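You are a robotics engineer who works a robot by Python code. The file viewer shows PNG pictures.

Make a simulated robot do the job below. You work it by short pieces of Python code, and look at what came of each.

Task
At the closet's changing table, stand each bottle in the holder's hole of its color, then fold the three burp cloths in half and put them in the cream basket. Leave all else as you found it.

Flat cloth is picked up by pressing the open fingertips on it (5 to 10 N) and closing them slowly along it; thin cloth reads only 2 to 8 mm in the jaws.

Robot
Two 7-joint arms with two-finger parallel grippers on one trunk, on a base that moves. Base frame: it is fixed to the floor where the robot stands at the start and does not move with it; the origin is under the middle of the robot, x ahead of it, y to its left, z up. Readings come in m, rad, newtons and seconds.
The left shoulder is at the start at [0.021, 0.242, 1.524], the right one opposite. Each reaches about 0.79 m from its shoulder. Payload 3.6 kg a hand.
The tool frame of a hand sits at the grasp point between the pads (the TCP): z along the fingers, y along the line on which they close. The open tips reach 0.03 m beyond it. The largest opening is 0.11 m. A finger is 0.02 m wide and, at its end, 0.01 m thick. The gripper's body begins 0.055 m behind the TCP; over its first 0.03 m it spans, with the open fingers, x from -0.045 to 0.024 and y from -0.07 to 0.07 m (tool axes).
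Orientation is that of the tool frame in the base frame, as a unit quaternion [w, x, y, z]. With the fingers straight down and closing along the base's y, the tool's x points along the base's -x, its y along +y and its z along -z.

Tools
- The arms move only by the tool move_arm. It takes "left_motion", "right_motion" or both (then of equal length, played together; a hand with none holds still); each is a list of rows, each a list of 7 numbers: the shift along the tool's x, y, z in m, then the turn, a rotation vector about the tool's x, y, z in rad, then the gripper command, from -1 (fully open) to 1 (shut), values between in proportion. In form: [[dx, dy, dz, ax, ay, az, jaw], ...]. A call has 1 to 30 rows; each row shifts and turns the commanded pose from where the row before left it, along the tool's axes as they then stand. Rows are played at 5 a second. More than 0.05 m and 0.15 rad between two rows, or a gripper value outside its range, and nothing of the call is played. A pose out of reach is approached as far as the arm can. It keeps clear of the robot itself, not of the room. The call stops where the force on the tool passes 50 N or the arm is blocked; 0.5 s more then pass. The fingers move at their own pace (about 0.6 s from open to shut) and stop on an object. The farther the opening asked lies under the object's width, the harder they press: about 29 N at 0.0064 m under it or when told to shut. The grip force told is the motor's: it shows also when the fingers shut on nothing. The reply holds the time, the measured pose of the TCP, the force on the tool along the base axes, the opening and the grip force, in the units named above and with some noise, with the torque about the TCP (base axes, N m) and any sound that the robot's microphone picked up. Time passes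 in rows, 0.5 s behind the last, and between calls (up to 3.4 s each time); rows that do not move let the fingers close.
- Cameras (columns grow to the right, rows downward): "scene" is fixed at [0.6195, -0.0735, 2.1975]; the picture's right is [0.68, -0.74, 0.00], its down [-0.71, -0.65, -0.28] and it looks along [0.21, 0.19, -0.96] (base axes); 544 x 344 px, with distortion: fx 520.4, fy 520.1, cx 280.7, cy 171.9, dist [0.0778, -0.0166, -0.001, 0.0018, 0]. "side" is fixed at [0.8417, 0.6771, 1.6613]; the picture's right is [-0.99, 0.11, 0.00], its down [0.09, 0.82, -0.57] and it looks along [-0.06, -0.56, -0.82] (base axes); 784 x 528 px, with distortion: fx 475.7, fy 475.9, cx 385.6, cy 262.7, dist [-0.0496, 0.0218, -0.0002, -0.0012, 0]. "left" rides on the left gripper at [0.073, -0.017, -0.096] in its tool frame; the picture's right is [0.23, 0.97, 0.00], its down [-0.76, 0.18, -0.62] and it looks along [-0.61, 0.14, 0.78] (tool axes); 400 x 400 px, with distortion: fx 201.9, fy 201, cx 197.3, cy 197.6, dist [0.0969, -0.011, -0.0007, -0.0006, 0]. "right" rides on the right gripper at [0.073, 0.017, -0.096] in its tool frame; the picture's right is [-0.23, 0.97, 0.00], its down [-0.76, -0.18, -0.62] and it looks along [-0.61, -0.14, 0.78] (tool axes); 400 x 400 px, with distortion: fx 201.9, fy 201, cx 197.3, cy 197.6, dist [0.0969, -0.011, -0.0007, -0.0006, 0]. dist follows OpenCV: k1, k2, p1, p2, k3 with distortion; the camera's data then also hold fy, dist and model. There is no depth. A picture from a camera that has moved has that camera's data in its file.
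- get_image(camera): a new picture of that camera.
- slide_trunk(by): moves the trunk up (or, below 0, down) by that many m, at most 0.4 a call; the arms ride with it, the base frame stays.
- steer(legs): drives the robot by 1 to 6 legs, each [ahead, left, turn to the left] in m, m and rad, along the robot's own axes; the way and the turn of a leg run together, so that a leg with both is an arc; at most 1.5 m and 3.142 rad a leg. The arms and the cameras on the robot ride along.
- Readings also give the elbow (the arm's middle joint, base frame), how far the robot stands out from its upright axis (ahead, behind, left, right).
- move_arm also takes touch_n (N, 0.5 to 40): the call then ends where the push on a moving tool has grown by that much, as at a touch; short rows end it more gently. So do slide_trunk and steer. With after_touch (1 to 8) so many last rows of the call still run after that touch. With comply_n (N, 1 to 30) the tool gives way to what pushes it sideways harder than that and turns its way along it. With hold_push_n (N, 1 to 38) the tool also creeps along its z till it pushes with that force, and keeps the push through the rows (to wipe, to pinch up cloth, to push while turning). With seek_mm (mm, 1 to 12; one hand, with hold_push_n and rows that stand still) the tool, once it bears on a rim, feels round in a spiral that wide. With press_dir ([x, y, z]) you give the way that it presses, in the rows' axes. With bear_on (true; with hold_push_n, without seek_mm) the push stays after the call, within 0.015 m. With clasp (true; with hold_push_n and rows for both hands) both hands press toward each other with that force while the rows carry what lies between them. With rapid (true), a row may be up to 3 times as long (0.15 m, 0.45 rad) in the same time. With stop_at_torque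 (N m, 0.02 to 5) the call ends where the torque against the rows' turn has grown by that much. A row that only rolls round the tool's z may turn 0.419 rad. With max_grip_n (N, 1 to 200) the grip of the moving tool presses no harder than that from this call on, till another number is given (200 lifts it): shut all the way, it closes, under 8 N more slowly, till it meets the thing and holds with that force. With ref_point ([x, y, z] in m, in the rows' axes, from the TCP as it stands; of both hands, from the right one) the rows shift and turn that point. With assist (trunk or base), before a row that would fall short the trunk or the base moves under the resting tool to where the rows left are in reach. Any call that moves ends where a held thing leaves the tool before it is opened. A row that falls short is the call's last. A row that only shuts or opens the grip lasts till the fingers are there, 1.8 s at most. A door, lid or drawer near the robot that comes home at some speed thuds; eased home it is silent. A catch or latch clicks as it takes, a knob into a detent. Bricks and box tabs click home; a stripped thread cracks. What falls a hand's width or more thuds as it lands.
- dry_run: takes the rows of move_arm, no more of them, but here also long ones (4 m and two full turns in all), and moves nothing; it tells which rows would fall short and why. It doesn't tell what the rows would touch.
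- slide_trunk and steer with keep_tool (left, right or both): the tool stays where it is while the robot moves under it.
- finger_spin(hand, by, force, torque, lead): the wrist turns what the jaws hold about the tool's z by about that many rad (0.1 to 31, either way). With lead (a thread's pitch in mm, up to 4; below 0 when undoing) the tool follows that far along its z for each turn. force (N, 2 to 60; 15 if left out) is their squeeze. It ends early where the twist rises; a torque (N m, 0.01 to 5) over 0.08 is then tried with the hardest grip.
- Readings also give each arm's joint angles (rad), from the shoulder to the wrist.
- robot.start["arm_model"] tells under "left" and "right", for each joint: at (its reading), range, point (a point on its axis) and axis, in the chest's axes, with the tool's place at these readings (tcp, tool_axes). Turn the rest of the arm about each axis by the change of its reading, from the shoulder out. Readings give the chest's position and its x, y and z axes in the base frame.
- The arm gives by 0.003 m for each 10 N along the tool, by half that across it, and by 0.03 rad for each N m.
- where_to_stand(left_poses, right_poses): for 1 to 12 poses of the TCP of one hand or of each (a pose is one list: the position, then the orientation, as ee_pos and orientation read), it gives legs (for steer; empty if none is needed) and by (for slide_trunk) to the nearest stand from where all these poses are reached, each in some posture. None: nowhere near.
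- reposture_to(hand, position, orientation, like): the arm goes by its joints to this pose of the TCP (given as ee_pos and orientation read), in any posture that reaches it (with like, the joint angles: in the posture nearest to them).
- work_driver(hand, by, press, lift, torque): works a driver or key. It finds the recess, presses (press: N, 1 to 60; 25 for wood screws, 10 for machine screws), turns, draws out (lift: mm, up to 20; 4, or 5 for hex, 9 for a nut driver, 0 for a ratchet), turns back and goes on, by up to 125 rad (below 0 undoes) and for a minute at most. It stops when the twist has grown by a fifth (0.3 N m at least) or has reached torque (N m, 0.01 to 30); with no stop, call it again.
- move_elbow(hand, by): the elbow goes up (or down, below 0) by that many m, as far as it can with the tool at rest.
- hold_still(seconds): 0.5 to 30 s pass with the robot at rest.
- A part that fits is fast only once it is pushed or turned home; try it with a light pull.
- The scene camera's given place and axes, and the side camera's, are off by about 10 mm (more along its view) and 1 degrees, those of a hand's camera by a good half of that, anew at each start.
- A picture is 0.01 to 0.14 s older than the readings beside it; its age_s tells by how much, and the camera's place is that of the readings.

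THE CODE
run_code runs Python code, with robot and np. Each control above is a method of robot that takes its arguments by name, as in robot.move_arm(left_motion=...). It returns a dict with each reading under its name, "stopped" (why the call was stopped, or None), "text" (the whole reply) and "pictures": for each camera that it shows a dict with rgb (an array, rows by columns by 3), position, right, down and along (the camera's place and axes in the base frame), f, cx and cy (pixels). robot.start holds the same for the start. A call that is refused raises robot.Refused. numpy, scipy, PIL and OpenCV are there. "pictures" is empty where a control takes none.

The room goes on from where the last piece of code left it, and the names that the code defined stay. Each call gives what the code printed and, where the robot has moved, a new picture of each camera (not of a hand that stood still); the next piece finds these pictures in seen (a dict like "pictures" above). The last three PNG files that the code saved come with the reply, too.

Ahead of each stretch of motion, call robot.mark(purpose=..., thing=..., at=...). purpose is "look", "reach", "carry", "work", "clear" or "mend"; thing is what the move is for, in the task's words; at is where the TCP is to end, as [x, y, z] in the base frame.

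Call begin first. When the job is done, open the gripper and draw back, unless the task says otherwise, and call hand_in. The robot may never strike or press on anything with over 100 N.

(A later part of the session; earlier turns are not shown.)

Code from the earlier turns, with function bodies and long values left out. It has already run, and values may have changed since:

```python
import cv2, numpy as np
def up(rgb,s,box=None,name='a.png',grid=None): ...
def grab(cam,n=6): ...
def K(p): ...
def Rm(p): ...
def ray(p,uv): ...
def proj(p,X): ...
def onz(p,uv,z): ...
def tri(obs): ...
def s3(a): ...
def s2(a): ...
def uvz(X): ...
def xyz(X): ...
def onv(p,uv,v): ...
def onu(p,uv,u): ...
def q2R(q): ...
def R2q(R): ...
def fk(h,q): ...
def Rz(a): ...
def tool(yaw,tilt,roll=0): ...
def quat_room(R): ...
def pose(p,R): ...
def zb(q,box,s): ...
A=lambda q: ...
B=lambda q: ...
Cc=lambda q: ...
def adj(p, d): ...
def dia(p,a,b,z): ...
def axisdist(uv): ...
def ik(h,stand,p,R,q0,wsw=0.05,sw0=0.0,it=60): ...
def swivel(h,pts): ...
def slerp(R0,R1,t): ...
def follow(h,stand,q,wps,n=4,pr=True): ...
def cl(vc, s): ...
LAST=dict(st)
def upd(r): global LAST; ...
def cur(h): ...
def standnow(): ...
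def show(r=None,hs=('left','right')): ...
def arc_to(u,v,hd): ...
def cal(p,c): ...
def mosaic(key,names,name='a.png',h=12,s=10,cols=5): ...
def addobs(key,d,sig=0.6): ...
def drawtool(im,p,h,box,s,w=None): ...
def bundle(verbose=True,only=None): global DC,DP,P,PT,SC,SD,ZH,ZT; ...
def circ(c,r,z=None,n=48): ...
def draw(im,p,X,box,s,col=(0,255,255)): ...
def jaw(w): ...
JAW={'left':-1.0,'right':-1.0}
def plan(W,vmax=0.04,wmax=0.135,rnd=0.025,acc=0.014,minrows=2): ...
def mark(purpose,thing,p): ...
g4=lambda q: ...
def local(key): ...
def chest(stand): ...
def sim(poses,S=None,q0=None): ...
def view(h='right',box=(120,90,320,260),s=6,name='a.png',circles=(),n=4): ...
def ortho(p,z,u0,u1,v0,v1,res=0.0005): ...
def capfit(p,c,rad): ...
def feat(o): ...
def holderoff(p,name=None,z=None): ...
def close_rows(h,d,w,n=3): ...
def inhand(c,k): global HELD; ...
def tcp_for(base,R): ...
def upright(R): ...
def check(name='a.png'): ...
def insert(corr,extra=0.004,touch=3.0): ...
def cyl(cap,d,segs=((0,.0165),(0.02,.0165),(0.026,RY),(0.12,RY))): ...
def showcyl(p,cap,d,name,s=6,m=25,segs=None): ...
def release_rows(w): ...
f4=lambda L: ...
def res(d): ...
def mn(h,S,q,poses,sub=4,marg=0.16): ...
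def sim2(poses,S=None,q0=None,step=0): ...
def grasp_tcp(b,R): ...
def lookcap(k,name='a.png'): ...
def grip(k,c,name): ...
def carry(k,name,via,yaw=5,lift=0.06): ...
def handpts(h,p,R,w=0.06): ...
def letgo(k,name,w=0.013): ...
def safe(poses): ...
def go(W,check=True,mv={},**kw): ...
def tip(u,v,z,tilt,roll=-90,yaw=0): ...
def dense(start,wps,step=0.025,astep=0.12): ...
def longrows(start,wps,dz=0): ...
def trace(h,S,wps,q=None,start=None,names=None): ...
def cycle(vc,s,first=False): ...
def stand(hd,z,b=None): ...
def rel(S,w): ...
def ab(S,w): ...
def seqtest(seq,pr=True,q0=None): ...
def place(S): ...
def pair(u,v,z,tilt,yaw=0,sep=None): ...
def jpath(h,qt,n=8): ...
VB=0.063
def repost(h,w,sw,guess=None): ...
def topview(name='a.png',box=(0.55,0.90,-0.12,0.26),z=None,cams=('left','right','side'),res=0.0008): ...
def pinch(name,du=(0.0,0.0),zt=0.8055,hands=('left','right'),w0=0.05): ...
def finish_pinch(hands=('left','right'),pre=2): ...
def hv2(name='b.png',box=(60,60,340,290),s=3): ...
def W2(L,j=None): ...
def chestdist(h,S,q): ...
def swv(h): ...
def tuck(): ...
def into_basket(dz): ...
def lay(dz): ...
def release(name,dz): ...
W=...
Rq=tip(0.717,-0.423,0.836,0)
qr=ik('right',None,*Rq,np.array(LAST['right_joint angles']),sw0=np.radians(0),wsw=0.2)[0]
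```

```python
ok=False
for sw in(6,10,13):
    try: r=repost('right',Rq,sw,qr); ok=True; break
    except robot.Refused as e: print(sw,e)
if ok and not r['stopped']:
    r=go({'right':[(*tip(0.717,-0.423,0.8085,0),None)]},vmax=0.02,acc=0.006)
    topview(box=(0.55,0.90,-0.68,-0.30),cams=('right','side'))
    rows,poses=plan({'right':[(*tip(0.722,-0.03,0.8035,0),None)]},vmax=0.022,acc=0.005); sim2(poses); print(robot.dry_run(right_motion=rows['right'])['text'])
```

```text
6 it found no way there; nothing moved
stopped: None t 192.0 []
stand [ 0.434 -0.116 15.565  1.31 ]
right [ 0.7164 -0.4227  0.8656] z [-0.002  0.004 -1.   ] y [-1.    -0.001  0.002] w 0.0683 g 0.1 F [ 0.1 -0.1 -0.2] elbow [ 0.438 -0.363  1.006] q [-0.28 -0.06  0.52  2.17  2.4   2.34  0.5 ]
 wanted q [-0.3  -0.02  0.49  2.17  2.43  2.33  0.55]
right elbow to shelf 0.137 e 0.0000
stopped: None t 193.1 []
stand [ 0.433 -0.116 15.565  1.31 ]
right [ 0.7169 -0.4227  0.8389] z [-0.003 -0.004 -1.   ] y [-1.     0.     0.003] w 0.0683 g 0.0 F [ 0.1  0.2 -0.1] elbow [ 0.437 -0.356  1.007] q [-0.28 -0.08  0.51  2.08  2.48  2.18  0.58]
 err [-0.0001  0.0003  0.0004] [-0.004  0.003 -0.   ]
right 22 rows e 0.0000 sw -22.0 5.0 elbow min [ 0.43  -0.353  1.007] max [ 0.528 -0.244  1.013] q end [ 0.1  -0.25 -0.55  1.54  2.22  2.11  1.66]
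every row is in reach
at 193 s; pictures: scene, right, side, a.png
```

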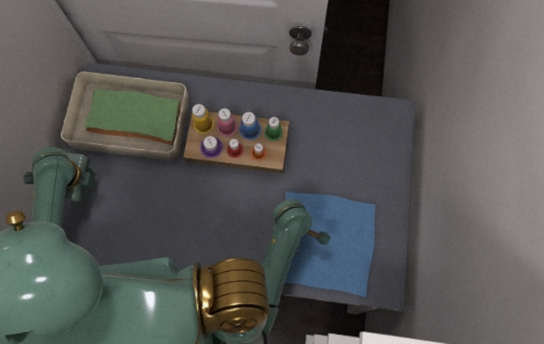

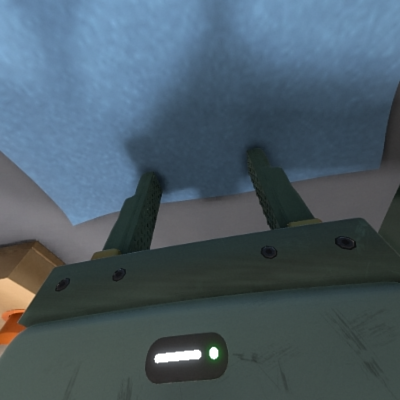

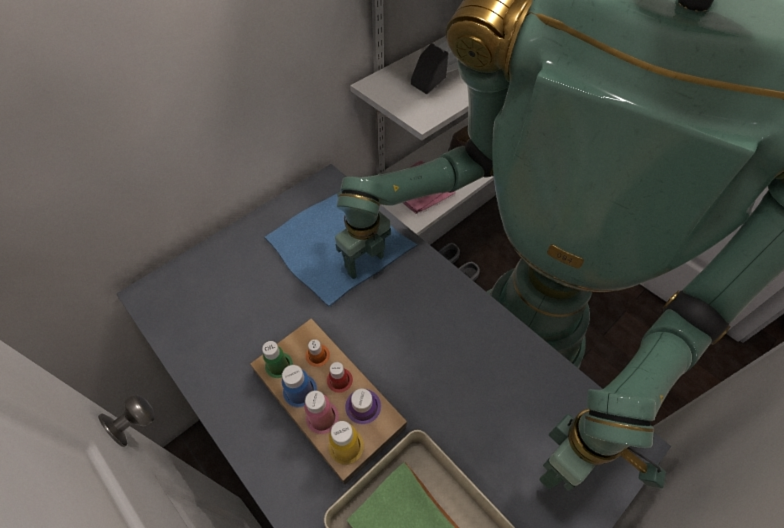

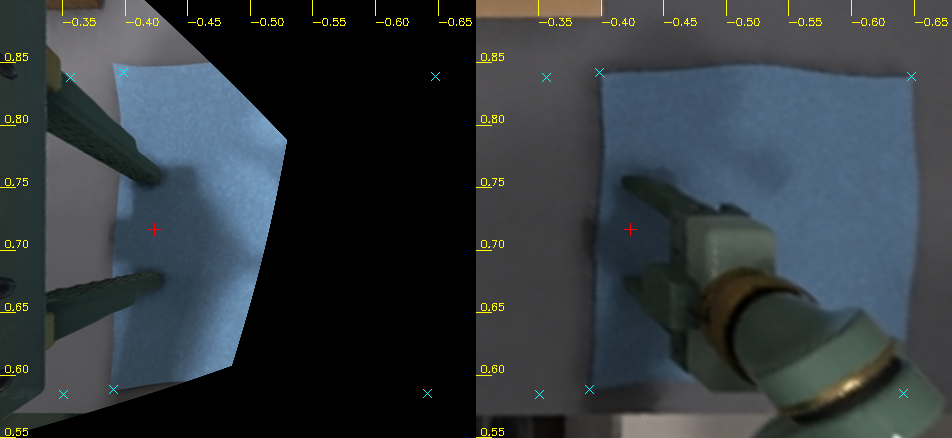

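```python
p0,R0=cur('right'); tgt=np.array([0.719,-0.04,p0[2]-0.003])
mark('work','blue burp cloth',tgt)
r=upd(robot.move_arm(right_motion=[[0,0,0.0025,0,0,0,JAW['right']]]))
p0,R0=cur('right'); tgt[2]=p0[2]
rows,poses=plan({'right':[(tgt,None,None)]},vmax=0.021,acc=0.005)
rr=[[0,0,0,0,0,0,JAW['right']]]*5+rows['right']; print(len(rr))
r=upd(robot.move_arm(right_motion=rr,hold_push_n=5)); show(r); print(swv('right'))
topview(box=(0.55,0.90,-0.45,0.05),cams=('right','side'))
```

```text
27
stopped: stopped in row 21 (right hand): the arm was blocked (arm near the robot's body); the commanded pose is now the measured one t 198.1 []
stand [ 0.434 -0.116 15.565  1.31 ]
left [0.7714 0.1202 0.8979] z [ 0.105  0.    -0.994] y [0.994 0.002 0.105] w 0.0499 g 0.1 F [ 0.  -0.1  1.2] elbow [0.474 0.122 1.007] q [ 0.23 -0.05 -0.27  1.77  0.87 -2.34 -0.69]
right [ 0.7194 -0.1657  0.8339] z [ 0.005 -0.006 -1.   ] y [-1.     0.004 -0.005] w 0.0701 g 0.1 F [0.2 2.3 2.4] elbow [ 0.48  -0.326  0.998] q [-0.13 -0.05 -0.35  1.92  2.24  2.19  1.38]
-7.421203174961037
at 198 s; pictures: scene, right, side, a.png
```

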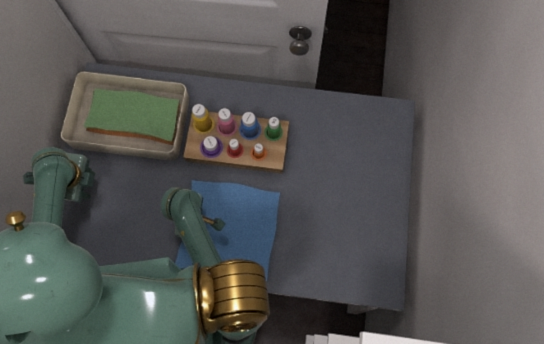

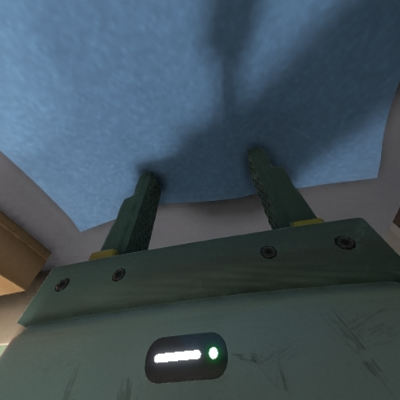

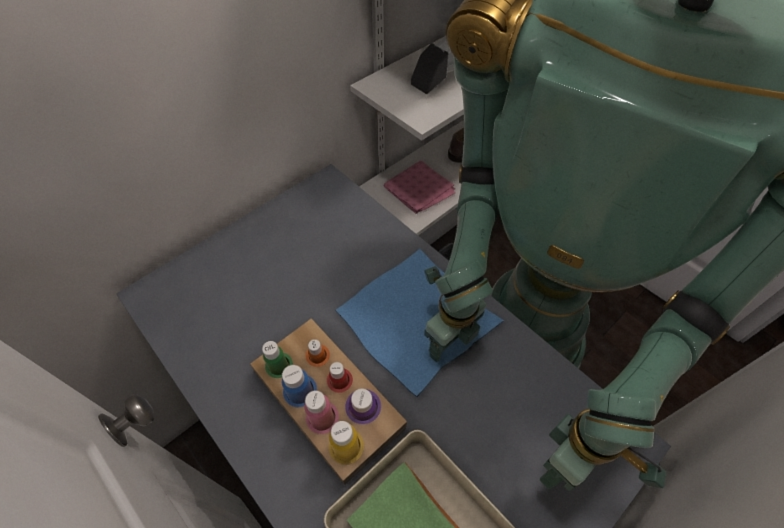

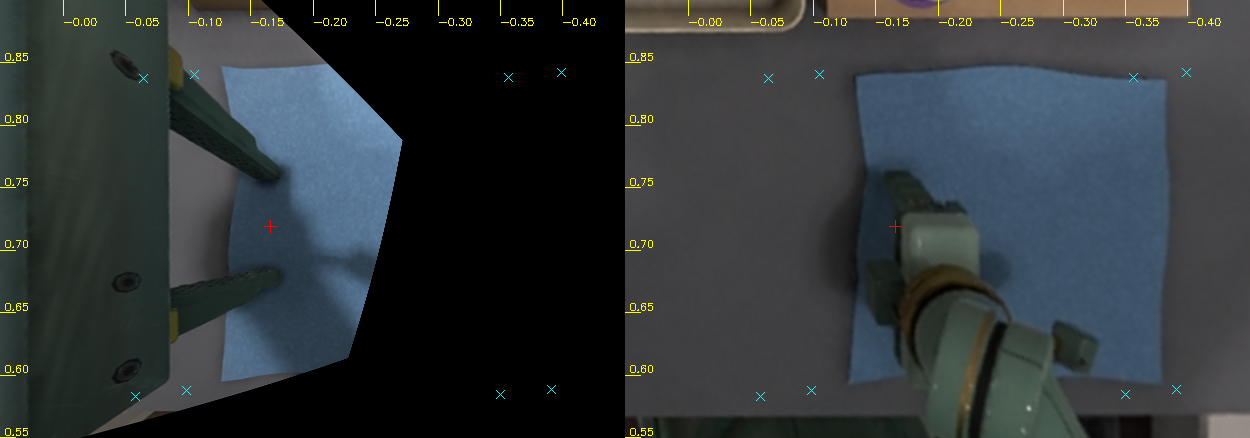

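```python
p0,R0=cur('right'); Rv=tool(0,0,-90)
W={'right':[([0.719,-0.055,0.8316],Rv,None)]}
rows,poses=plan({'right':[([0.719,-0.055,p0[2]-0.0004],Rv,None)]},vmax=0.018,acc=0.005)
rr=[[0,0,0.0018,0,0,0,JAW['right']]]+rows['right']
t=robot.dry_run(right_motion=rr)['text']; print(t)
if 'every row' in t:
    r=upd(robot.move_arm(right_motion=rr)); show(r); print(swv('right'))
    topview(box=(0.55,0.90,-0.35,0.08),cams=('right','side'))
```

```text
every row is in reach
stopped: None t 200.5 []
stand [ 0.433 -0.117 15.565  1.31 ]
left [0.7713 0.1193 0.8979] z [ 0.105  0.    -0.994] y [0.994 0.001 0.105] w 0.0499 g 0.0 F [-0.1 -0.3  0.9] elbow [0.474 0.122 1.007] q [ 0.23 -0.05 -0.27  1.77  0.87 -2.34 -0.69]
right [ 0.7192 -0.057   0.8326] z [ 0.003 -0.014 -1.   ] y [-1.     0.005 -0.003] w 0.0701 g 0.0 F [-0.2 -7.7  8.1] elbow [ 0.556 -0.292  1.002] q [ 0.15 -0.07 -0.7   1.63  2.37  2.18  1.78]
3.506993983747706
at 201 s; pictures: scene, right, side, a.png
```

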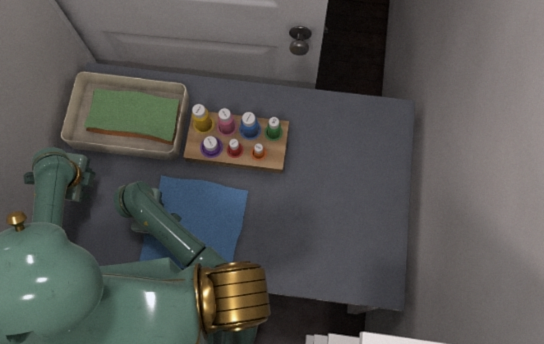

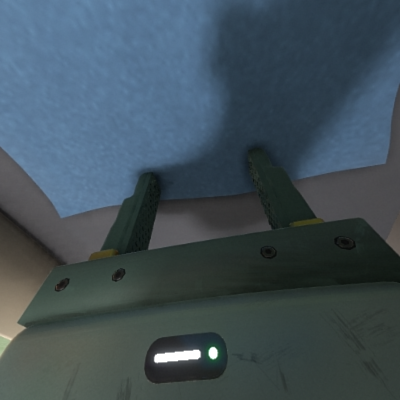

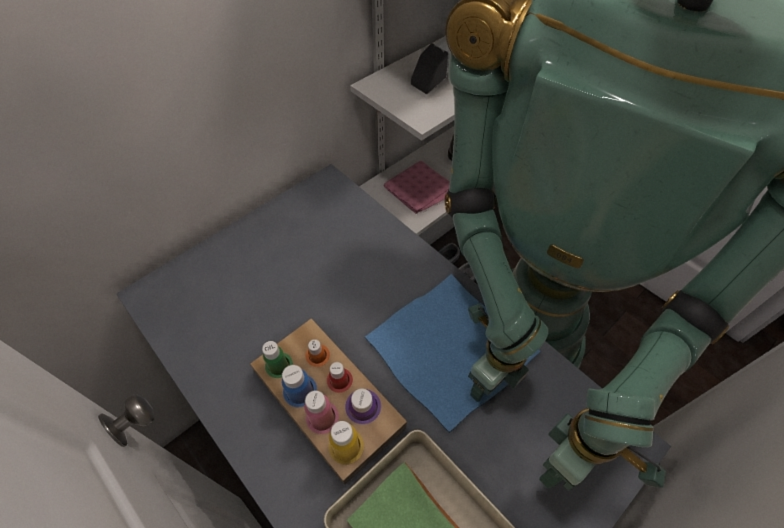

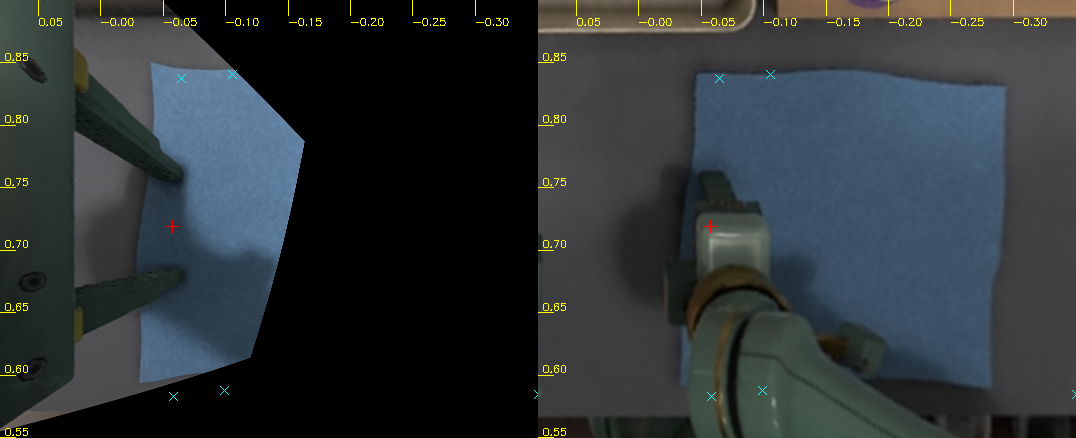

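```python
SEP=0.077
mark('reach','blue burp cloth',pair(0.716,-0.163,0.801,0)[1][0])
p0,R0=cur('right'); pl0,Rl0=cur('left')
Lq,Rq=pair(0.716,-0.163,0.822,0,-1.5)
W={'right':[(p0+[0,0,0.03],Rv,jaw(0.07)),(Rq[0]+[0,0.015,0.02],Rq[1],jaw(0.05)),(*Rq,None)],'left':[(pl0+[-0.005,-0.005,-0.003],Rl0,None),(Lq[0]+[0.004,0.015,0.02],Lq[1],None),(*Lq,None)]}
r=go(W,vmax=0.03,acc=0.007,rnd=0.015); print(swv('left'),swv('right'))
topview(box=(0.55,0.90,-0.35,0.03))
```

```text
right elbow to shelf 0.061 e 0.0000
Traceback (most recent call last):
  File "code80", line 7, in <module>
    r=go(W,vmax=0.03,acc=0.007,rnd=0.015); print(swv('left'),swv('right'))
  File "code42", line 11, in go
    safe(plan(W,**kw)[1]); return _go(W,check=check,mv=mv,**kw)
    ~~~~^^^^^^^^^^^^^^^^^
  File "code42", line 6, in safe
    d=np.hypot(np.maximum(E[:,0]-0.478,0),np.maximum(E[:,1]+0.495,0)).min(); print('right elbow to shelf %.3f'%d,'e %.4f'%o[:,0].max()); assert d>0.085
                                                                                                                                                ^^^^^^^
AssertionError
at 201 s; pictures: none, as the robot has not moved
```

```python
W={'right':[(p0+[0,0,0.022],Rv,jaw(0.07)),(p0+[0.0,-0.035,0.038],Rv,jaw(0.05))],'left':[(pl0+[-0.003,-0.005,-0.002],Rl0,None),(*tip(0.76,0.09,0.86,4,90),None)]}
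r=go(W,vmax=0.03,acc=0.008,rnd=0.01)
Rq1=(Rq[0]+[0,0,0.016],Rq[1]); ok=False
for sw in(3,6,9):
    try: r=repost('right',Rq1,sw); ok=True; break
    except robot.Refused as e: print(sw,e)
if ok and not r['stopped']:
    W={'right':[(Rq[0]+[0,0,0.009],Rq[1],None),(*Rq,None)],'left':[(Lq[0]+[0.004,0.015,0.02],Lq[1],None),(*Lq,None)]}
    r=go(W,vmax=0.03,acc=0.007,rnd=0.015); print(swv('left'),swv('right'))
    topview(box=(0.55,0.90,-0.35,0.03))
```

```text
right elbow to shelf 0.187 e 0.0000
left elbow v max 0.121 e 0.0000
stopped: None t 202.0 []
stand [ 0.434 -0.116 15.565  1.31 ]
right [ 0.7193 -0.0906  0.8685] z [-0.005  0.009 -1.   ] y [-1.    -0.004  0.005] w 0.0503 g 0.0 F [-0.1 -0.2 -0.3] elbow [ 0.565 -0.329  1.   ] q [ 0.15  0.06 -0.71  1.85  2.36  2.39  1.67]
left [0.758  0.0906 0.8899] z [ 0.073 -0.003 -0.997] y [0.997 0.002 0.073] w 0.0499 g 0.1 F [ 0.  -0.3  0.6] elbow [0.464 0.104 1.005] q [ 0.19 -0.09 -0.32  1.78  0.83 -2.36 -0.64]
 err [ 0.      0.0014 -0.0021] [0.009 0.005 0.004]
 err [ 0.0001  0.0006 -0.    ] [-0.003 -0.004  0.001]
stopped: None t 203.4 []
stand [ 0.434 -0.116 15.565  1.309]
right [ 0.7136 -0.2398  0.8683] z [-0.     0.004 -1.   ] y [-1.    0.02  0.  ] w 0.0503 g 0.1 F [-0.  -0.2 -0.2] elbow [ 0.459 -0.367  1.001] q [-0.23  0.04 -0.19  2.16  2.23  2.38  1.15]
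 wanted q [-0.21  0.09 -0.23  2.16  2.27  2.38  1.22]
right elbow to shelf 0.129 e 0.0000
left elbow v max 0.100 e 0.0000
stopped: None t 205.9 []
stand [ 0.434 -0.116 15.565  1.31 ]
right [ 0.7144 -0.2399  0.8522] z [-0.    -0.004 -1.   ] y [-1.     0.029 -0.   ] w 0.0503 g 0.1 F [ 0.1 -0.1 -0.2] elbow [ 0.453 -0.357  1.002] q [-0.24  0.   -0.17  2.11  2.26  2.28  1.19]
left [ 0.7175 -0.0861  0.8518] z [-0.004  0.    -1.   ] y [ 1.    -0.027 -0.004] w 0.0499 g 0.1 F [ 0.2 -0.4  0.8] elbow [0.493 0.094 1.015] q [ 0.31 -0.1  -0.93  1.54  0.93 -2.21 -0.12]
 err [0.0004 0.0001 0.0002] [-0.004  0.    -0.003]
 err [-0.0005 -0.     -0.0002] [ 0.     0.004 -0.001]
12.737834042211954 -3.1824243889082124
at 206 s; pictures: scene, right, left, side, a.png
```

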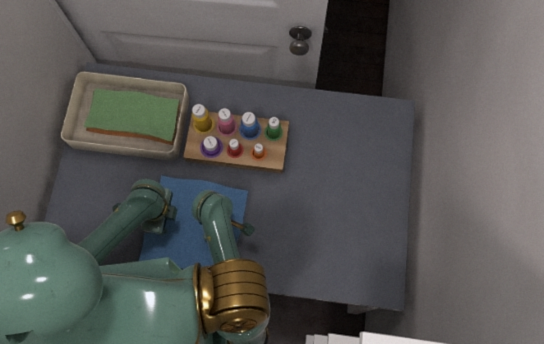

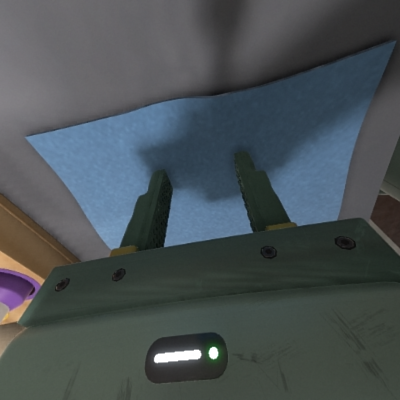

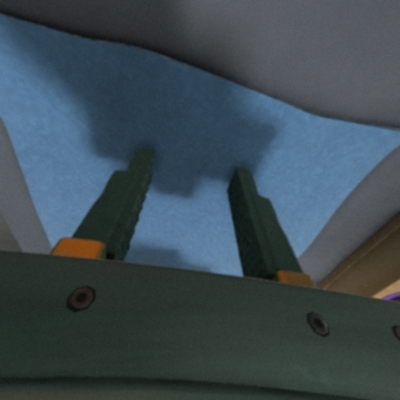

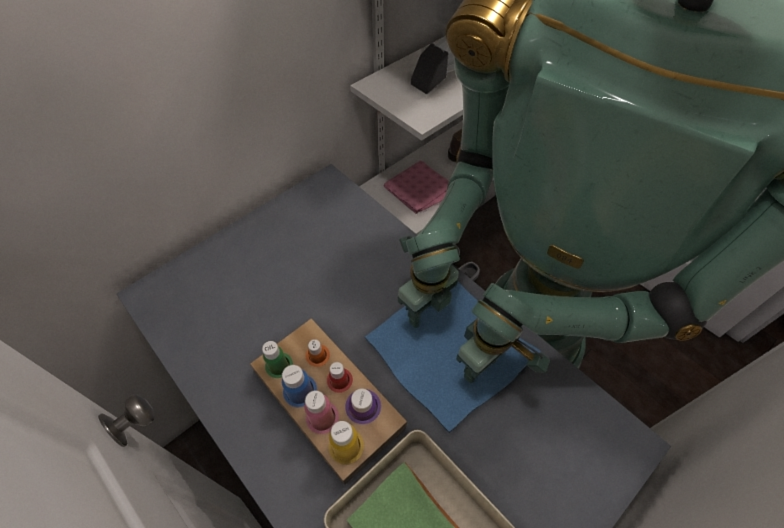

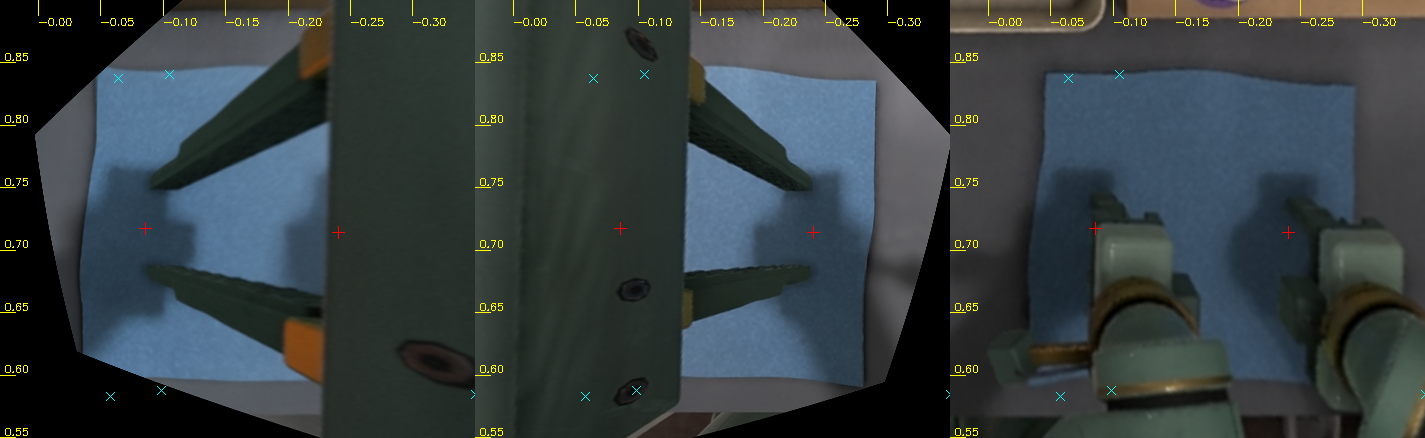

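```python
r=pinch('blue burp cloth',(0.002,0.001),zt=0.806)
if r['stopped'] and 'held thing left' in r['stopped']: r=finish_pinch()
hv2(s=2); topview(box=(0.55,0.90,-0.35,0.03))
SEP=0.0762
for vv in(-0.08,-0.05,-0.03):
    A1=[pair(0.73,-0.16,0.858,5,-1),pair(0.785,-0.14,0.92,15),pair(0.85,vv,0.98,31)]
    rows,poses=plan(W2(A1),vmax=0.025,acc=0.006); qq=sim2(poses)
```

```text
stopped: None t 206.9 []
stand [ 0.434 -0.116 15.565  1.31 ]
left [ 0.7199 -0.0862  0.836 ] z [-0.004  0.    -1.   ] y [ 1.    -0.027 -0.004] w 0.0499 g 0.0 F [-0.5 -0.3  1.6] elbow [0.497 0.098 1.016] q [ 0.33 -0.09 -0.96  1.48  0.89 -2.11 -0.17]
right [ 0.7149 -0.2402  0.835 ] z [-0.002 -0.001 -1.   ] y [-1.     0.029  0.002] w 0.0503 g 0.0 F [ 0.  -0.1  0.8] elbow [ 0.447 -0.347  1.003] q [-0.25 -0.03 -0.14  2.05  2.3   2.18  1.21]
stopped: None t 216.7 []
stand [ 0.433 -0.116 15.565  1.31 ]
left [ 0.7197 -0.0864  0.8344] z [ 0.001 -0.002 -1.   ] y [ 1.    -0.029  0.001] w 0.0046 g 28.8 F [ 0.6 -1.6  7. ] elbow [0.497 0.098 1.016] q [ 0.33 -0.09 -0.96  1.47  0.89 -2.1  -0.17]
right [ 0.7153 -0.2396  0.8338] z [ 0.004 -0.    -1.   ] y [-1.     0.027 -0.004] w 0.0068 g 11.7 F [1.6 2.1 5.8] elbow [ 0.446 -0.345  1.004] q [-0.26 -0.04 -0.13  2.05  2.31  2.15  1.21]
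["left joints allow a turn about the tool's z of: [3.142, -0.175]", "right joints allow a turn about the tool's z of: [0.0, -4.887]", 'stops so far: 2']
left 13 rows e 0.0001 sw 12.0 26.0 elbow min [0.493 0.094 1.015] max [0.54  0.163 1.038] q end [ 0.52  0.07 -0.84  1.9   0.82 -2.11 -0.22]
right 13 rows e 0.0001 sw -6.0 2.0 elbow min [ 0.446 -0.359  0.996] max [ 0.555 -0.306  1.003] q end [ 0.13 -0.05 -0.43  2.21  1.92  2.33  1.22]
left 14 rows e 0.0001 sw 12.0 27.0 elbow min [0.493 0.094 1.015] max [0.532 0.184 1.037] q end [ 0.51  0.13 -0.79  1.94  0.85 -2.09 -0.27]
right 14 rows e 0.0001 sw -6.0 2.0 elbow min [ 0.446 -0.359  0.996] max [ 0.561 -0.287  1.004] q end [ 0.17 -0.1  -0.49  2.14  1.87  2.33  1.27]
left 15 rows e 0.0001 sw 12.0 28.0 elbow min [0.492 0.094 1.015] max [0.527 0.197 1.038] q end [ 0.51  0.18 -0.75  1.96  0.88 -2.08 -0.3 ]
right 15 rows e 0.0001 sw -6.0 2.0 elbow min [ 0.446 -0.359  0.996] max [ 0.564 -0.274  1.007] q end [ 0.19 -0.13 -0.52  2.08  1.85  2.32  1.3 ]
at 217 s; pictures: scene, right, left, side, b.png, a.png
```

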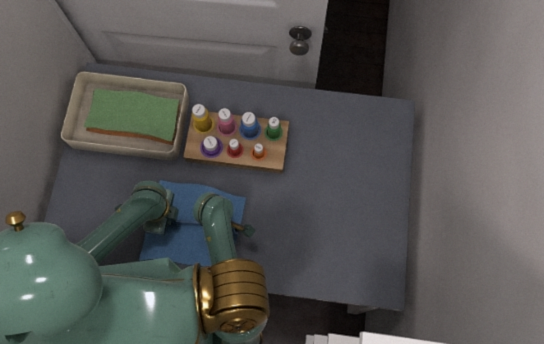

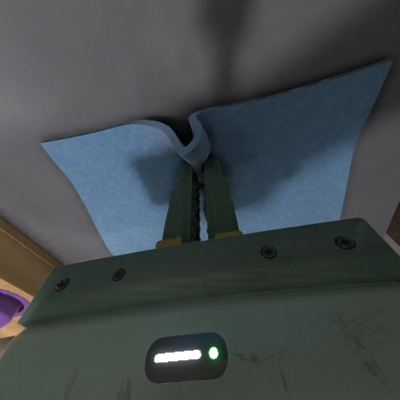

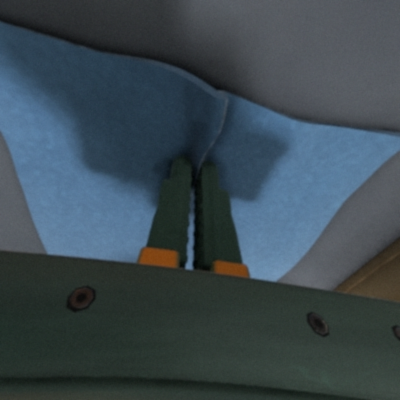

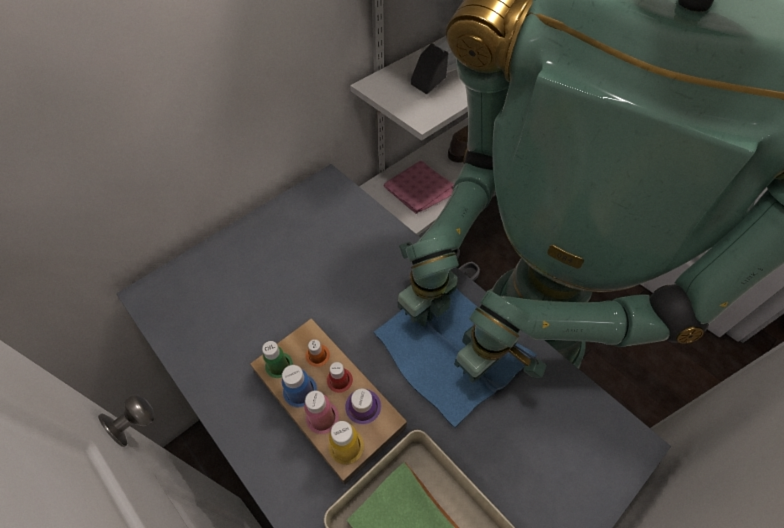

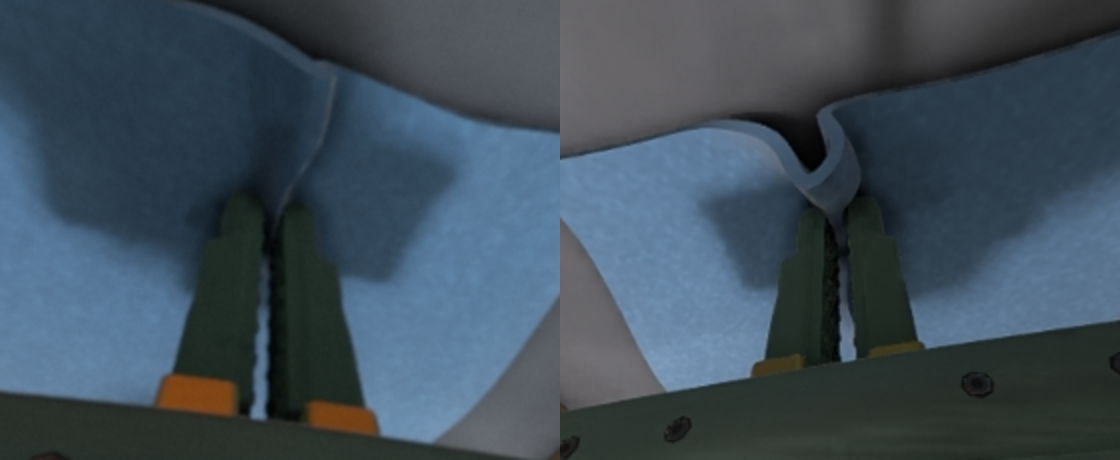

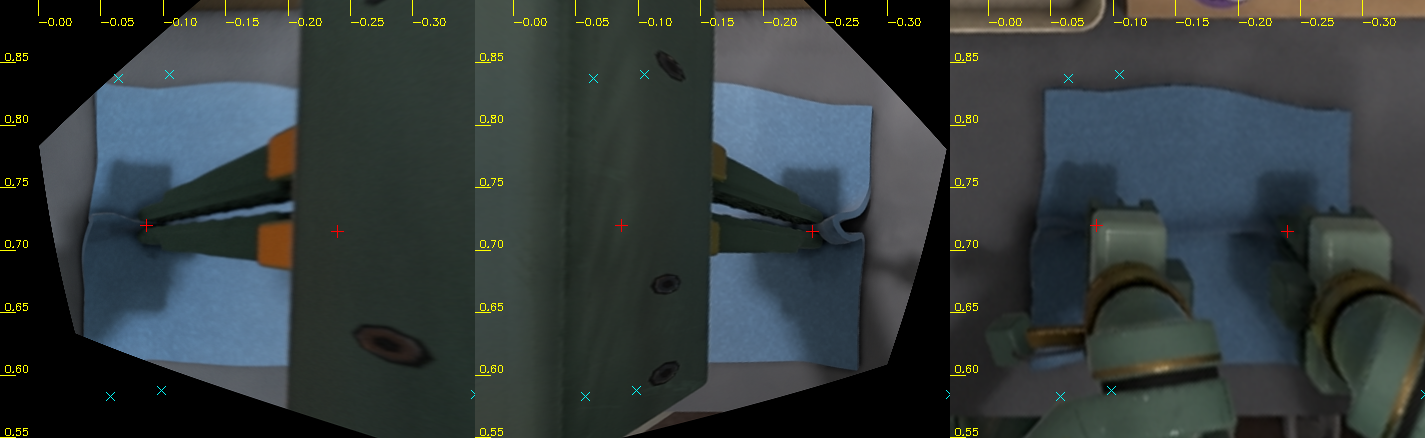

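```python
import inspect
print(JAW, SEP, VB)
for h in ['left','right']: print(h, cur(h))
```

```text
{'left': 1.0, 'right': 1.0} 0.0762 0.063
left (array([ 0.7197, -0.0864,  0.8344]), array([[ 0.0288,  0.9996,  0.0009],
       [ 0.9996, -0.0288, -0.0018],
       [-0.0018,  0.0009, -1.    ]]))
right (array([ 0.7153, -0.2396,  0.8338]), array([[-0.027 , -0.9996,  0.0045],
       [-0.9996,  0.027 , -0.    ],
       [-0.0001, -0.0045, -1.    ]]))
at 217 s; pictures: none, as the robot has not moved
```

```python
hv2(box=(0,0,400,400),s=2)
print({k:v for k,v in LAST.items() if 'width' in k or 'grip' in k})
```

```text
{'left_width': 0.0046, 'left_gripper_force': 28.8, 'right_width': 0.0068, 'right_gripper_force': 11.7}
at 217 s; pictures: b.png
```

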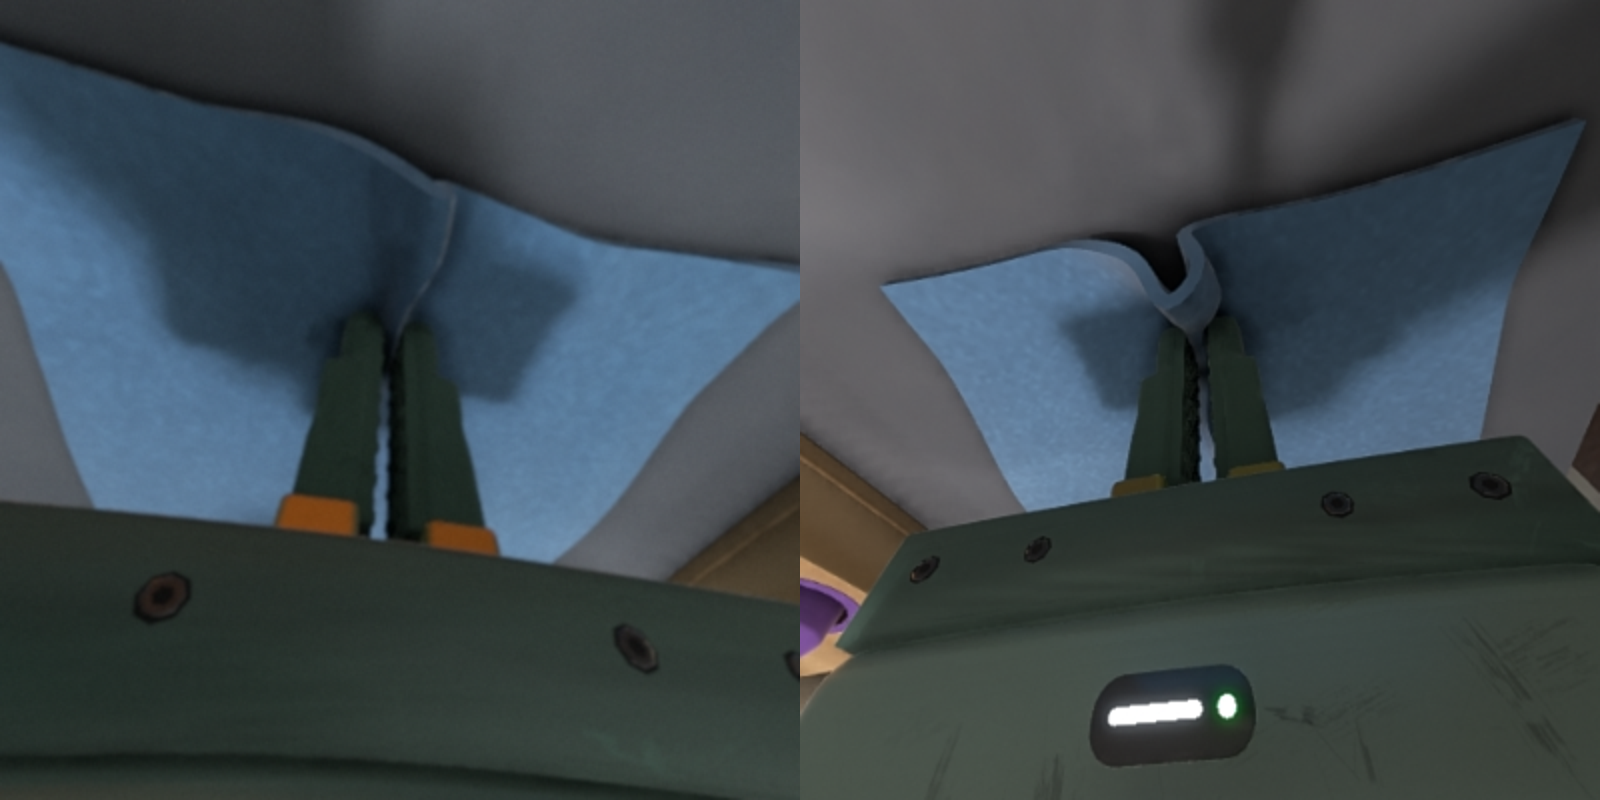

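```python
Lf=[pair(0.73,-0.16,0.858,5,-1),pair(0.785,-0.14,0.92,15),pair(0.85,-0.055,0.98,31)]
mark('work','blue burp cloth',Lf[-1][1][0])
r=go(W2(Lf),vmax=0.025,acc=0.006)
show(r)
```

```text
left elbow v max 0.180 e 0.0001
right elbow to shelf 0.136 e 0.0001
stopped: None t 220.1 []
stand [ 0.434 -0.116 15.565  1.31 ]
left [0.8353 0.0205 1.0025] z [ 0.513  0.006 -0.858] y [ 0.858 -0.001  0.513] w 0.0043 g 28.5 F [-0.8 -0.8  0.9] elbow [0.533 0.179 1.037] q [ 0.51  0.12 -0.8   1.93  0.83 -2.09 -0.26]
right [ 0.8355 -0.131   1.0026] z [ 0.508 -0.007 -0.861] y [-0.861  0.005 -0.508] w 0.0044 g 29.5 F [-0.1 -0.  -0.3] elbow [ 0.565 -0.295  1.003] q [ 0.17 -0.07 -0.49  2.14  1.88  2.35  1.28]
 err [ 0.0008 -0.0007 -0.0032] [0.005 0.002 0.002]
 err [ 0.0009  0.0002 -0.0031] [-0.004  0.008 -0.008]
stopped: None t 220.1 []
stand [ 0.434 -0.116 15.565  1.31 ]
left [0.8353 0.0205 1.0025] z [ 0.513  0.006 -0.858] y [ 0.858 -0.001  0.513] w 0.0043 g 28.5 F [-0.8 -0.8  0.9] elbow [0.533 0.179 1.037] q [ 0.51  0.12 -0.8   1.93  0.83 -2.09 -0.26]
right [ 0.8355 -0.131   1.0026] z [ 0.508 -0.007 -0.861] y [-0.861  0.005 -0.508] w 0.0044 g 29.5 F [-0.1 -0.  -0.3] elbow [ 0.565 -0.295  1.003] q [ 0.17 -0.07 -0.49  2.14  1.88  2.35  1.28]
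at 220 s; pictures: scene, right, left, side
```

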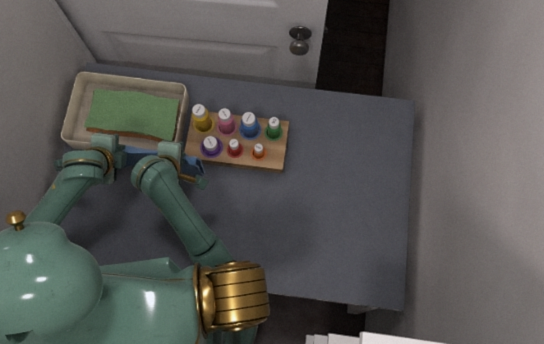

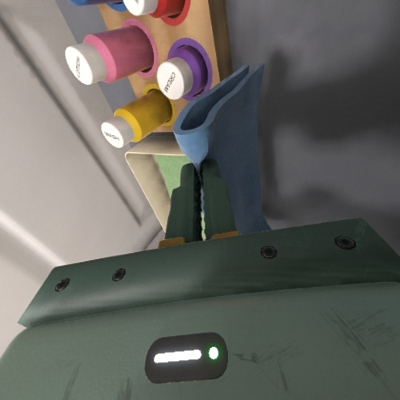

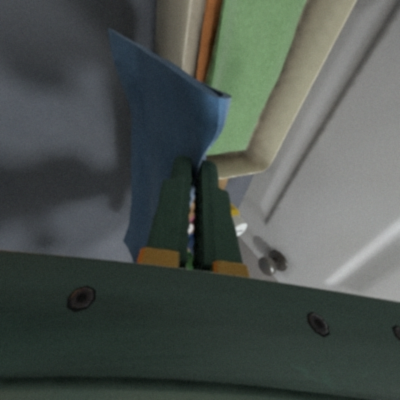

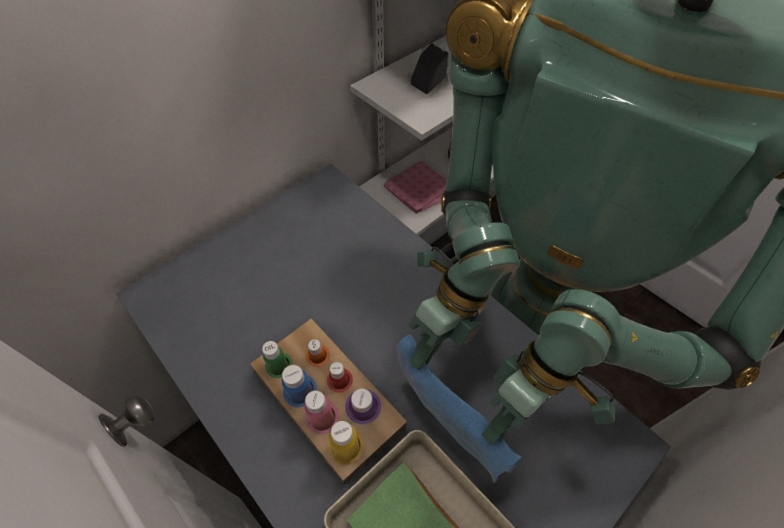

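```python
dz=0.012
A3=[pair(0.885,0.048,0.997,38),pair(0.96,VB+0.003,0.997,45),pair(1.04,VB+0.003,0.99,51),pair(1.064,VB+0.003,0.93+dz,52)]
try: safe(plan(W2(A3),vmax=0.025,acc=0.006)[1])
except AssertionError as e: print('unsafe',e)
print(swv('left'))
```

```text
left elbow v max 0.257 e 0.0000
unsafe 
26.50852855760474
at 220 s; pictures: none, as the robot has not moved
```

```python
poses=plan(W2(A3),vmax=0.025,acc=0.006)[1]
q0=np.array(LAST['left_joint angles']); w=cur('left')
for sw in (-6,-3,0,3,6):
    q,e,er,pts,s_=ik('left',None,w[0],w[1],q0,sw0=np.radians(sw))
    o=mn('left',None,q,poses['left'])
    print(sw,e,q.round(2),'elbow v max',o[:,3].max().round(3),'e',o[:,0].max().round(4), o[0,2:5].round(3))
```

```text
-6 2.2917185308132385e-07 [ 0.25 -0.24 -0.46  1.93  0.45 -2.05 -0.76] elbow v max 0.165 e 0.0 [0.492 0.064 1.019]
-3 2.1224055961657086e-07 [ 0.27 -0.2  -0.49  1.93  0.49 -2.06 -0.71] elbow v max 0.173 e 0.0 [0.495 0.075 1.018]
0 1.9362582359107823e-07 [ 0.29 -0.17 -0.52  1.93  0.53 -2.08 -0.66] elbow v max 0.181 e 0.0 [0.498 0.087 1.017]
3 1.735668440409221e-07 [ 0.31 -0.13 -0.55  1.93  0.57 -2.09 -0.61] elbow v max 0.189 e 0.0 [0.501 0.099 1.017]
6 1.5232687397873072e-07 [ 0.33 -0.1  -0.58  1.93  0.61 -2.09 -0.56] elbow v max 0.198 e 0.0 [0.504 0.11  1.018]
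at 220 s; pictures: none, as the robot has not moved
```

```python
mark('carry','blue burp cloth',A3[-1][1][0])
r=tuck()
assert r is not None and not r['stopped']
r=into_basket(0.012)
hv2(box=(0,0,400,300),s=2)
```

```text
0 it found no way there; nothing moved
3 it found no way there; nothing moved
stopped: None t 221.7 []
stand [ 0.434 -0.116 15.565  1.31 ]
left [0.8357 0.0202 1.0027] z [ 0.514  0.004 -0.858] y [ 0.858 -0.     0.514] w 0.0044 g 29.1 F [-0.8 -1.1  1.2] elbow [0.504 0.104 1.018] q [ 0.33 -0.1  -0.57  1.93  0.61 -2.09 -0.57]
 wanted q [ 0.33 -0.1  -0.58  1.93  0.61 -2.09 -0.56]
left elbow v max 0.197 e 0.0000
Traceback (most recent call last):
  File "code88", line 4, in <module>
    r=into_basket(0.012)
  File "code73", line 8, in into_basket
    return go(W2(A3),vmax=0.025,acc=0.006)
  File "code42", line 11, in go
    safe(plan(W,**kw)[1]); return _go(W,check=check,mv=mv,**kw)
    ~~~~^^^^^^^^^^^^^^^^^
  File "code42", line 8, in safe
    print('left elbow v max %.3f'%E[:,1].max(),'e %.4f'%o[:,0].max()); assert E[:,1].max()<0.192
                                                                              ^^^^^^^^^^^^^^^^^^
AssertionError
at 222 s; pictures: scene, side
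```

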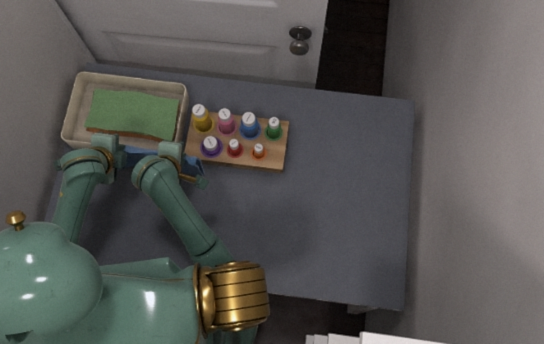

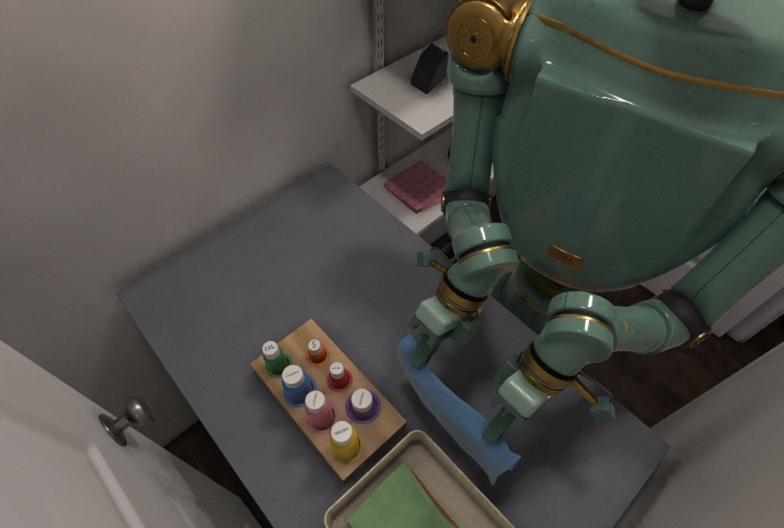

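```python
q0=np.array(LAST['left_joint angles'])
def ev(A):
    poses=plan(W2(A),vmax=0.025,acc=0.006)[1]
    o=mn('left',None,q0,poses['left'])
    return o,poses
def full(A,dz=0.013):
    return A+[pair(1.058,VB+0.003,0.912+dz,52),pair(1.024,VB+0.003,0.888+dz,44),pair(0.962,VB+0.003,0.828+dz,27),pair(0.940,VB+0.003,0.829+dz,17),pair(0.934,VB+0.003,0.85+dz,15),pair(0.925,VB,0.90,18)]
o,poses=ev(full(A3))
for i in range(len(o)): print(i,poses['left'][i][0].round(3),o[i,1].round(1),o[i,2:5].round(3))
```

```text
0 [0.837 0.026 1.004] 6.3 [0.504 0.109 1.018]
1 [0.841 0.037 1.006] 7.3 [0.505 0.117 1.018]
2 [0.845 0.053 1.008] 8.8 [0.505 0.129 1.018]
3 [0.852 0.075 1.012] 10.9 [0.506 0.145 1.019]
4 [0.859 0.097 1.016] 13.0 [0.506 0.162 1.021]
5 [0.867 0.118 1.019] 15.1 [0.507 0.177 1.024]
6 [0.886 0.129 1.02 ] 17.0 [0.515 0.187 1.03 ]
7 [0.908 0.135 1.019] 18.6 [0.526 0.193 1.036]
8 [0.932 0.14  1.018] 20.0 [0.538 0.196 1.043]
9 [0.955 0.142 1.016] 21.0 [0.55  0.197 1.051]
10 [0.979 0.142 1.013] 21.8 [0.564 0.196 1.06 ]
11 [1.002 0.142 1.01 ] 22.6 [0.579 0.193 1.07 ]
12 [1.02  0.142 0.999] 23.5 [0.589 0.189 1.078]
13 [1.031 0.142 0.979] 24.4 [0.596 0.185 1.083]
14 [1.036 0.142 0.958] 25.2 [0.6   0.181 1.085]
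15 [1.026 0.142 0.939] 25.3 [0.595 0.181 1.08 ]
16 [1.008 0.142 0.925] 24.7 [0.587 0.182 1.074]
17 [0.99  0.142 0.91 ] 24.1 [0.582 0.182 1.069]
18 [0.973 0.142 0.893] 23.5 [0.579 0.181 1.067]
19 [0.957 0.142 0.877] 22.8 [0.577 0.178 1.065]
20 [0.942 0.142 0.87 ] 21.6 [0.581 0.175 1.067]
21 [0.931 0.142 0.877] 19.8 [0.587 0.172 1.071]
22 [0.925 0.142 0.896] 18.1 [0.585 0.171 1.07 ]
23 [0.92  0.141 0.912] 17.1 [0.579 0.171 1.065]
24 [0.917 0.14  0.923] 16.5 [0.575 0.172 1.062]
25 [0.916 0.139 0.929] 16.2 [0.573 0.172 1.061]
at 222 s; pictures: none, as the robot has not moved
```

```python
dz=0.012
for A in ([pair(0.885,0.04,0.997,38),pair(0.96,0.051,0.997,45),pair(1.04,0.060,0.99,51),pair(1.064,VB+0.003,0.93+dz,52)],
          [pair(0.885,0.04,0.997,38),pair(0.96,0.048,0.997,45),pair(1.04,0.057,0.99,51),pair(1.064,VB+0.003,0.93+dz,52)]):
    o,poses=ev(A); print(o[:,3].round(3))
    print(np.array([p[0] for p in poses['right']]).round(3))
```

```text
[0.109 0.117 0.129 0.146 0.162 0.176 0.184 0.188 0.191 0.192 0.192 0.19  0.188 0.186 0.183 0.182]
[[ 0.837 -0.126  1.003]
 [ 0.841 -0.115  1.005]
 [ 0.846 -0.099  1.008]
 [ 0.853 -0.078  1.012]
 [ 0.861 -0.055  1.017]
 [ 0.873 -0.038  1.02 ]
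 [ 0.894 -0.032  1.02 ]
 [ 0.918 -0.028  1.019]
 [ 0.942 -0.025  1.018]
 [ 0.966 -0.022  1.015]
 [ 0.989 -0.019  1.012]
 [ 1.011 -0.017  1.007]
 [ 1.025 -0.014  0.991]
 [ 1.033 -0.012  0.976]
 [ 1.038 -0.011  0.966]
 [ 1.04  -0.01   0.96 ]]
[0.109 0.117 0.129 0.145 0.162 0.176 0.183 0.187 0.189 0.19  0.19  0.189 0.187 0.185 0.184 0.183]
[[ 0.837 -0.126  1.003]
 [ 0.841 -0.116  1.005]
 [ 0.846 -0.099  1.008]
 [ 0.853 -0.078  1.012]
 [ 0.861 -0.056  1.017]
 [ 0.872 -0.039  1.02 ]
 [ 0.894 -0.033  1.02 ]
 [ 0.918 -0.031  1.019]
 [ 0.942 -0.028  1.018]
 [ 0.966 -0.025  1.015]
 [ 0.99  -0.022  1.012]
 [ 1.012 -0.019  1.007]
 [ 1.025 -0.016  0.991]
 [ 1.033 -0.013  0.976]
 [ 1.038 -0.011  0.966]
 [ 1.04  -0.01   0.96 ]]
at 222 s; pictures: none, as the robot has not moved
```

```python
mark('carry','blue burp cloth',A[-1][1][0])
r=go(W2(A),vmax=0.025,acc=0.006)
hv2(box=(0,0,400,300),s=2)
```

```text
left elbow v max 0.190 e 0.0000
right elbow to shelf 0.222 e 0.0000
stopped: None t 225.9 []
stand [ 0.434 -0.116 15.565  1.31 ]
left [1.0402 0.1425 0.9604] z [ 0.786  0.001 -0.619] y [ 0.619 -0.005  0.786] w 0.0043 g 28.3 F [-0.2 -2.1  1.2] elbow [0.605 0.185 1.09 ] q [ 0.78  0.06 -0.59  1.02  0.42 -0.86 -1.07]
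right [ 1.04   -0.0092  0.9609] z [ 0.789  0.005 -0.615] y [-0.615 -0.002 -0.789] w 0.0044 g 28.8 F [-0.1  0.7 -0.1] elbow [ 0.688 -0.219  1.079] q [ 0.69 -0.2  -0.53  1.03  2.24  1.26  2.19]
 err [-0.0002  0.0003 -0.0001] [ 0.005  0.004 -0.002]
 err [-0.0004  0.001   0.0004] [ 0.001 -0.001  0.005]
at 227 s; pictures: scene, right, left, side, b.png
```

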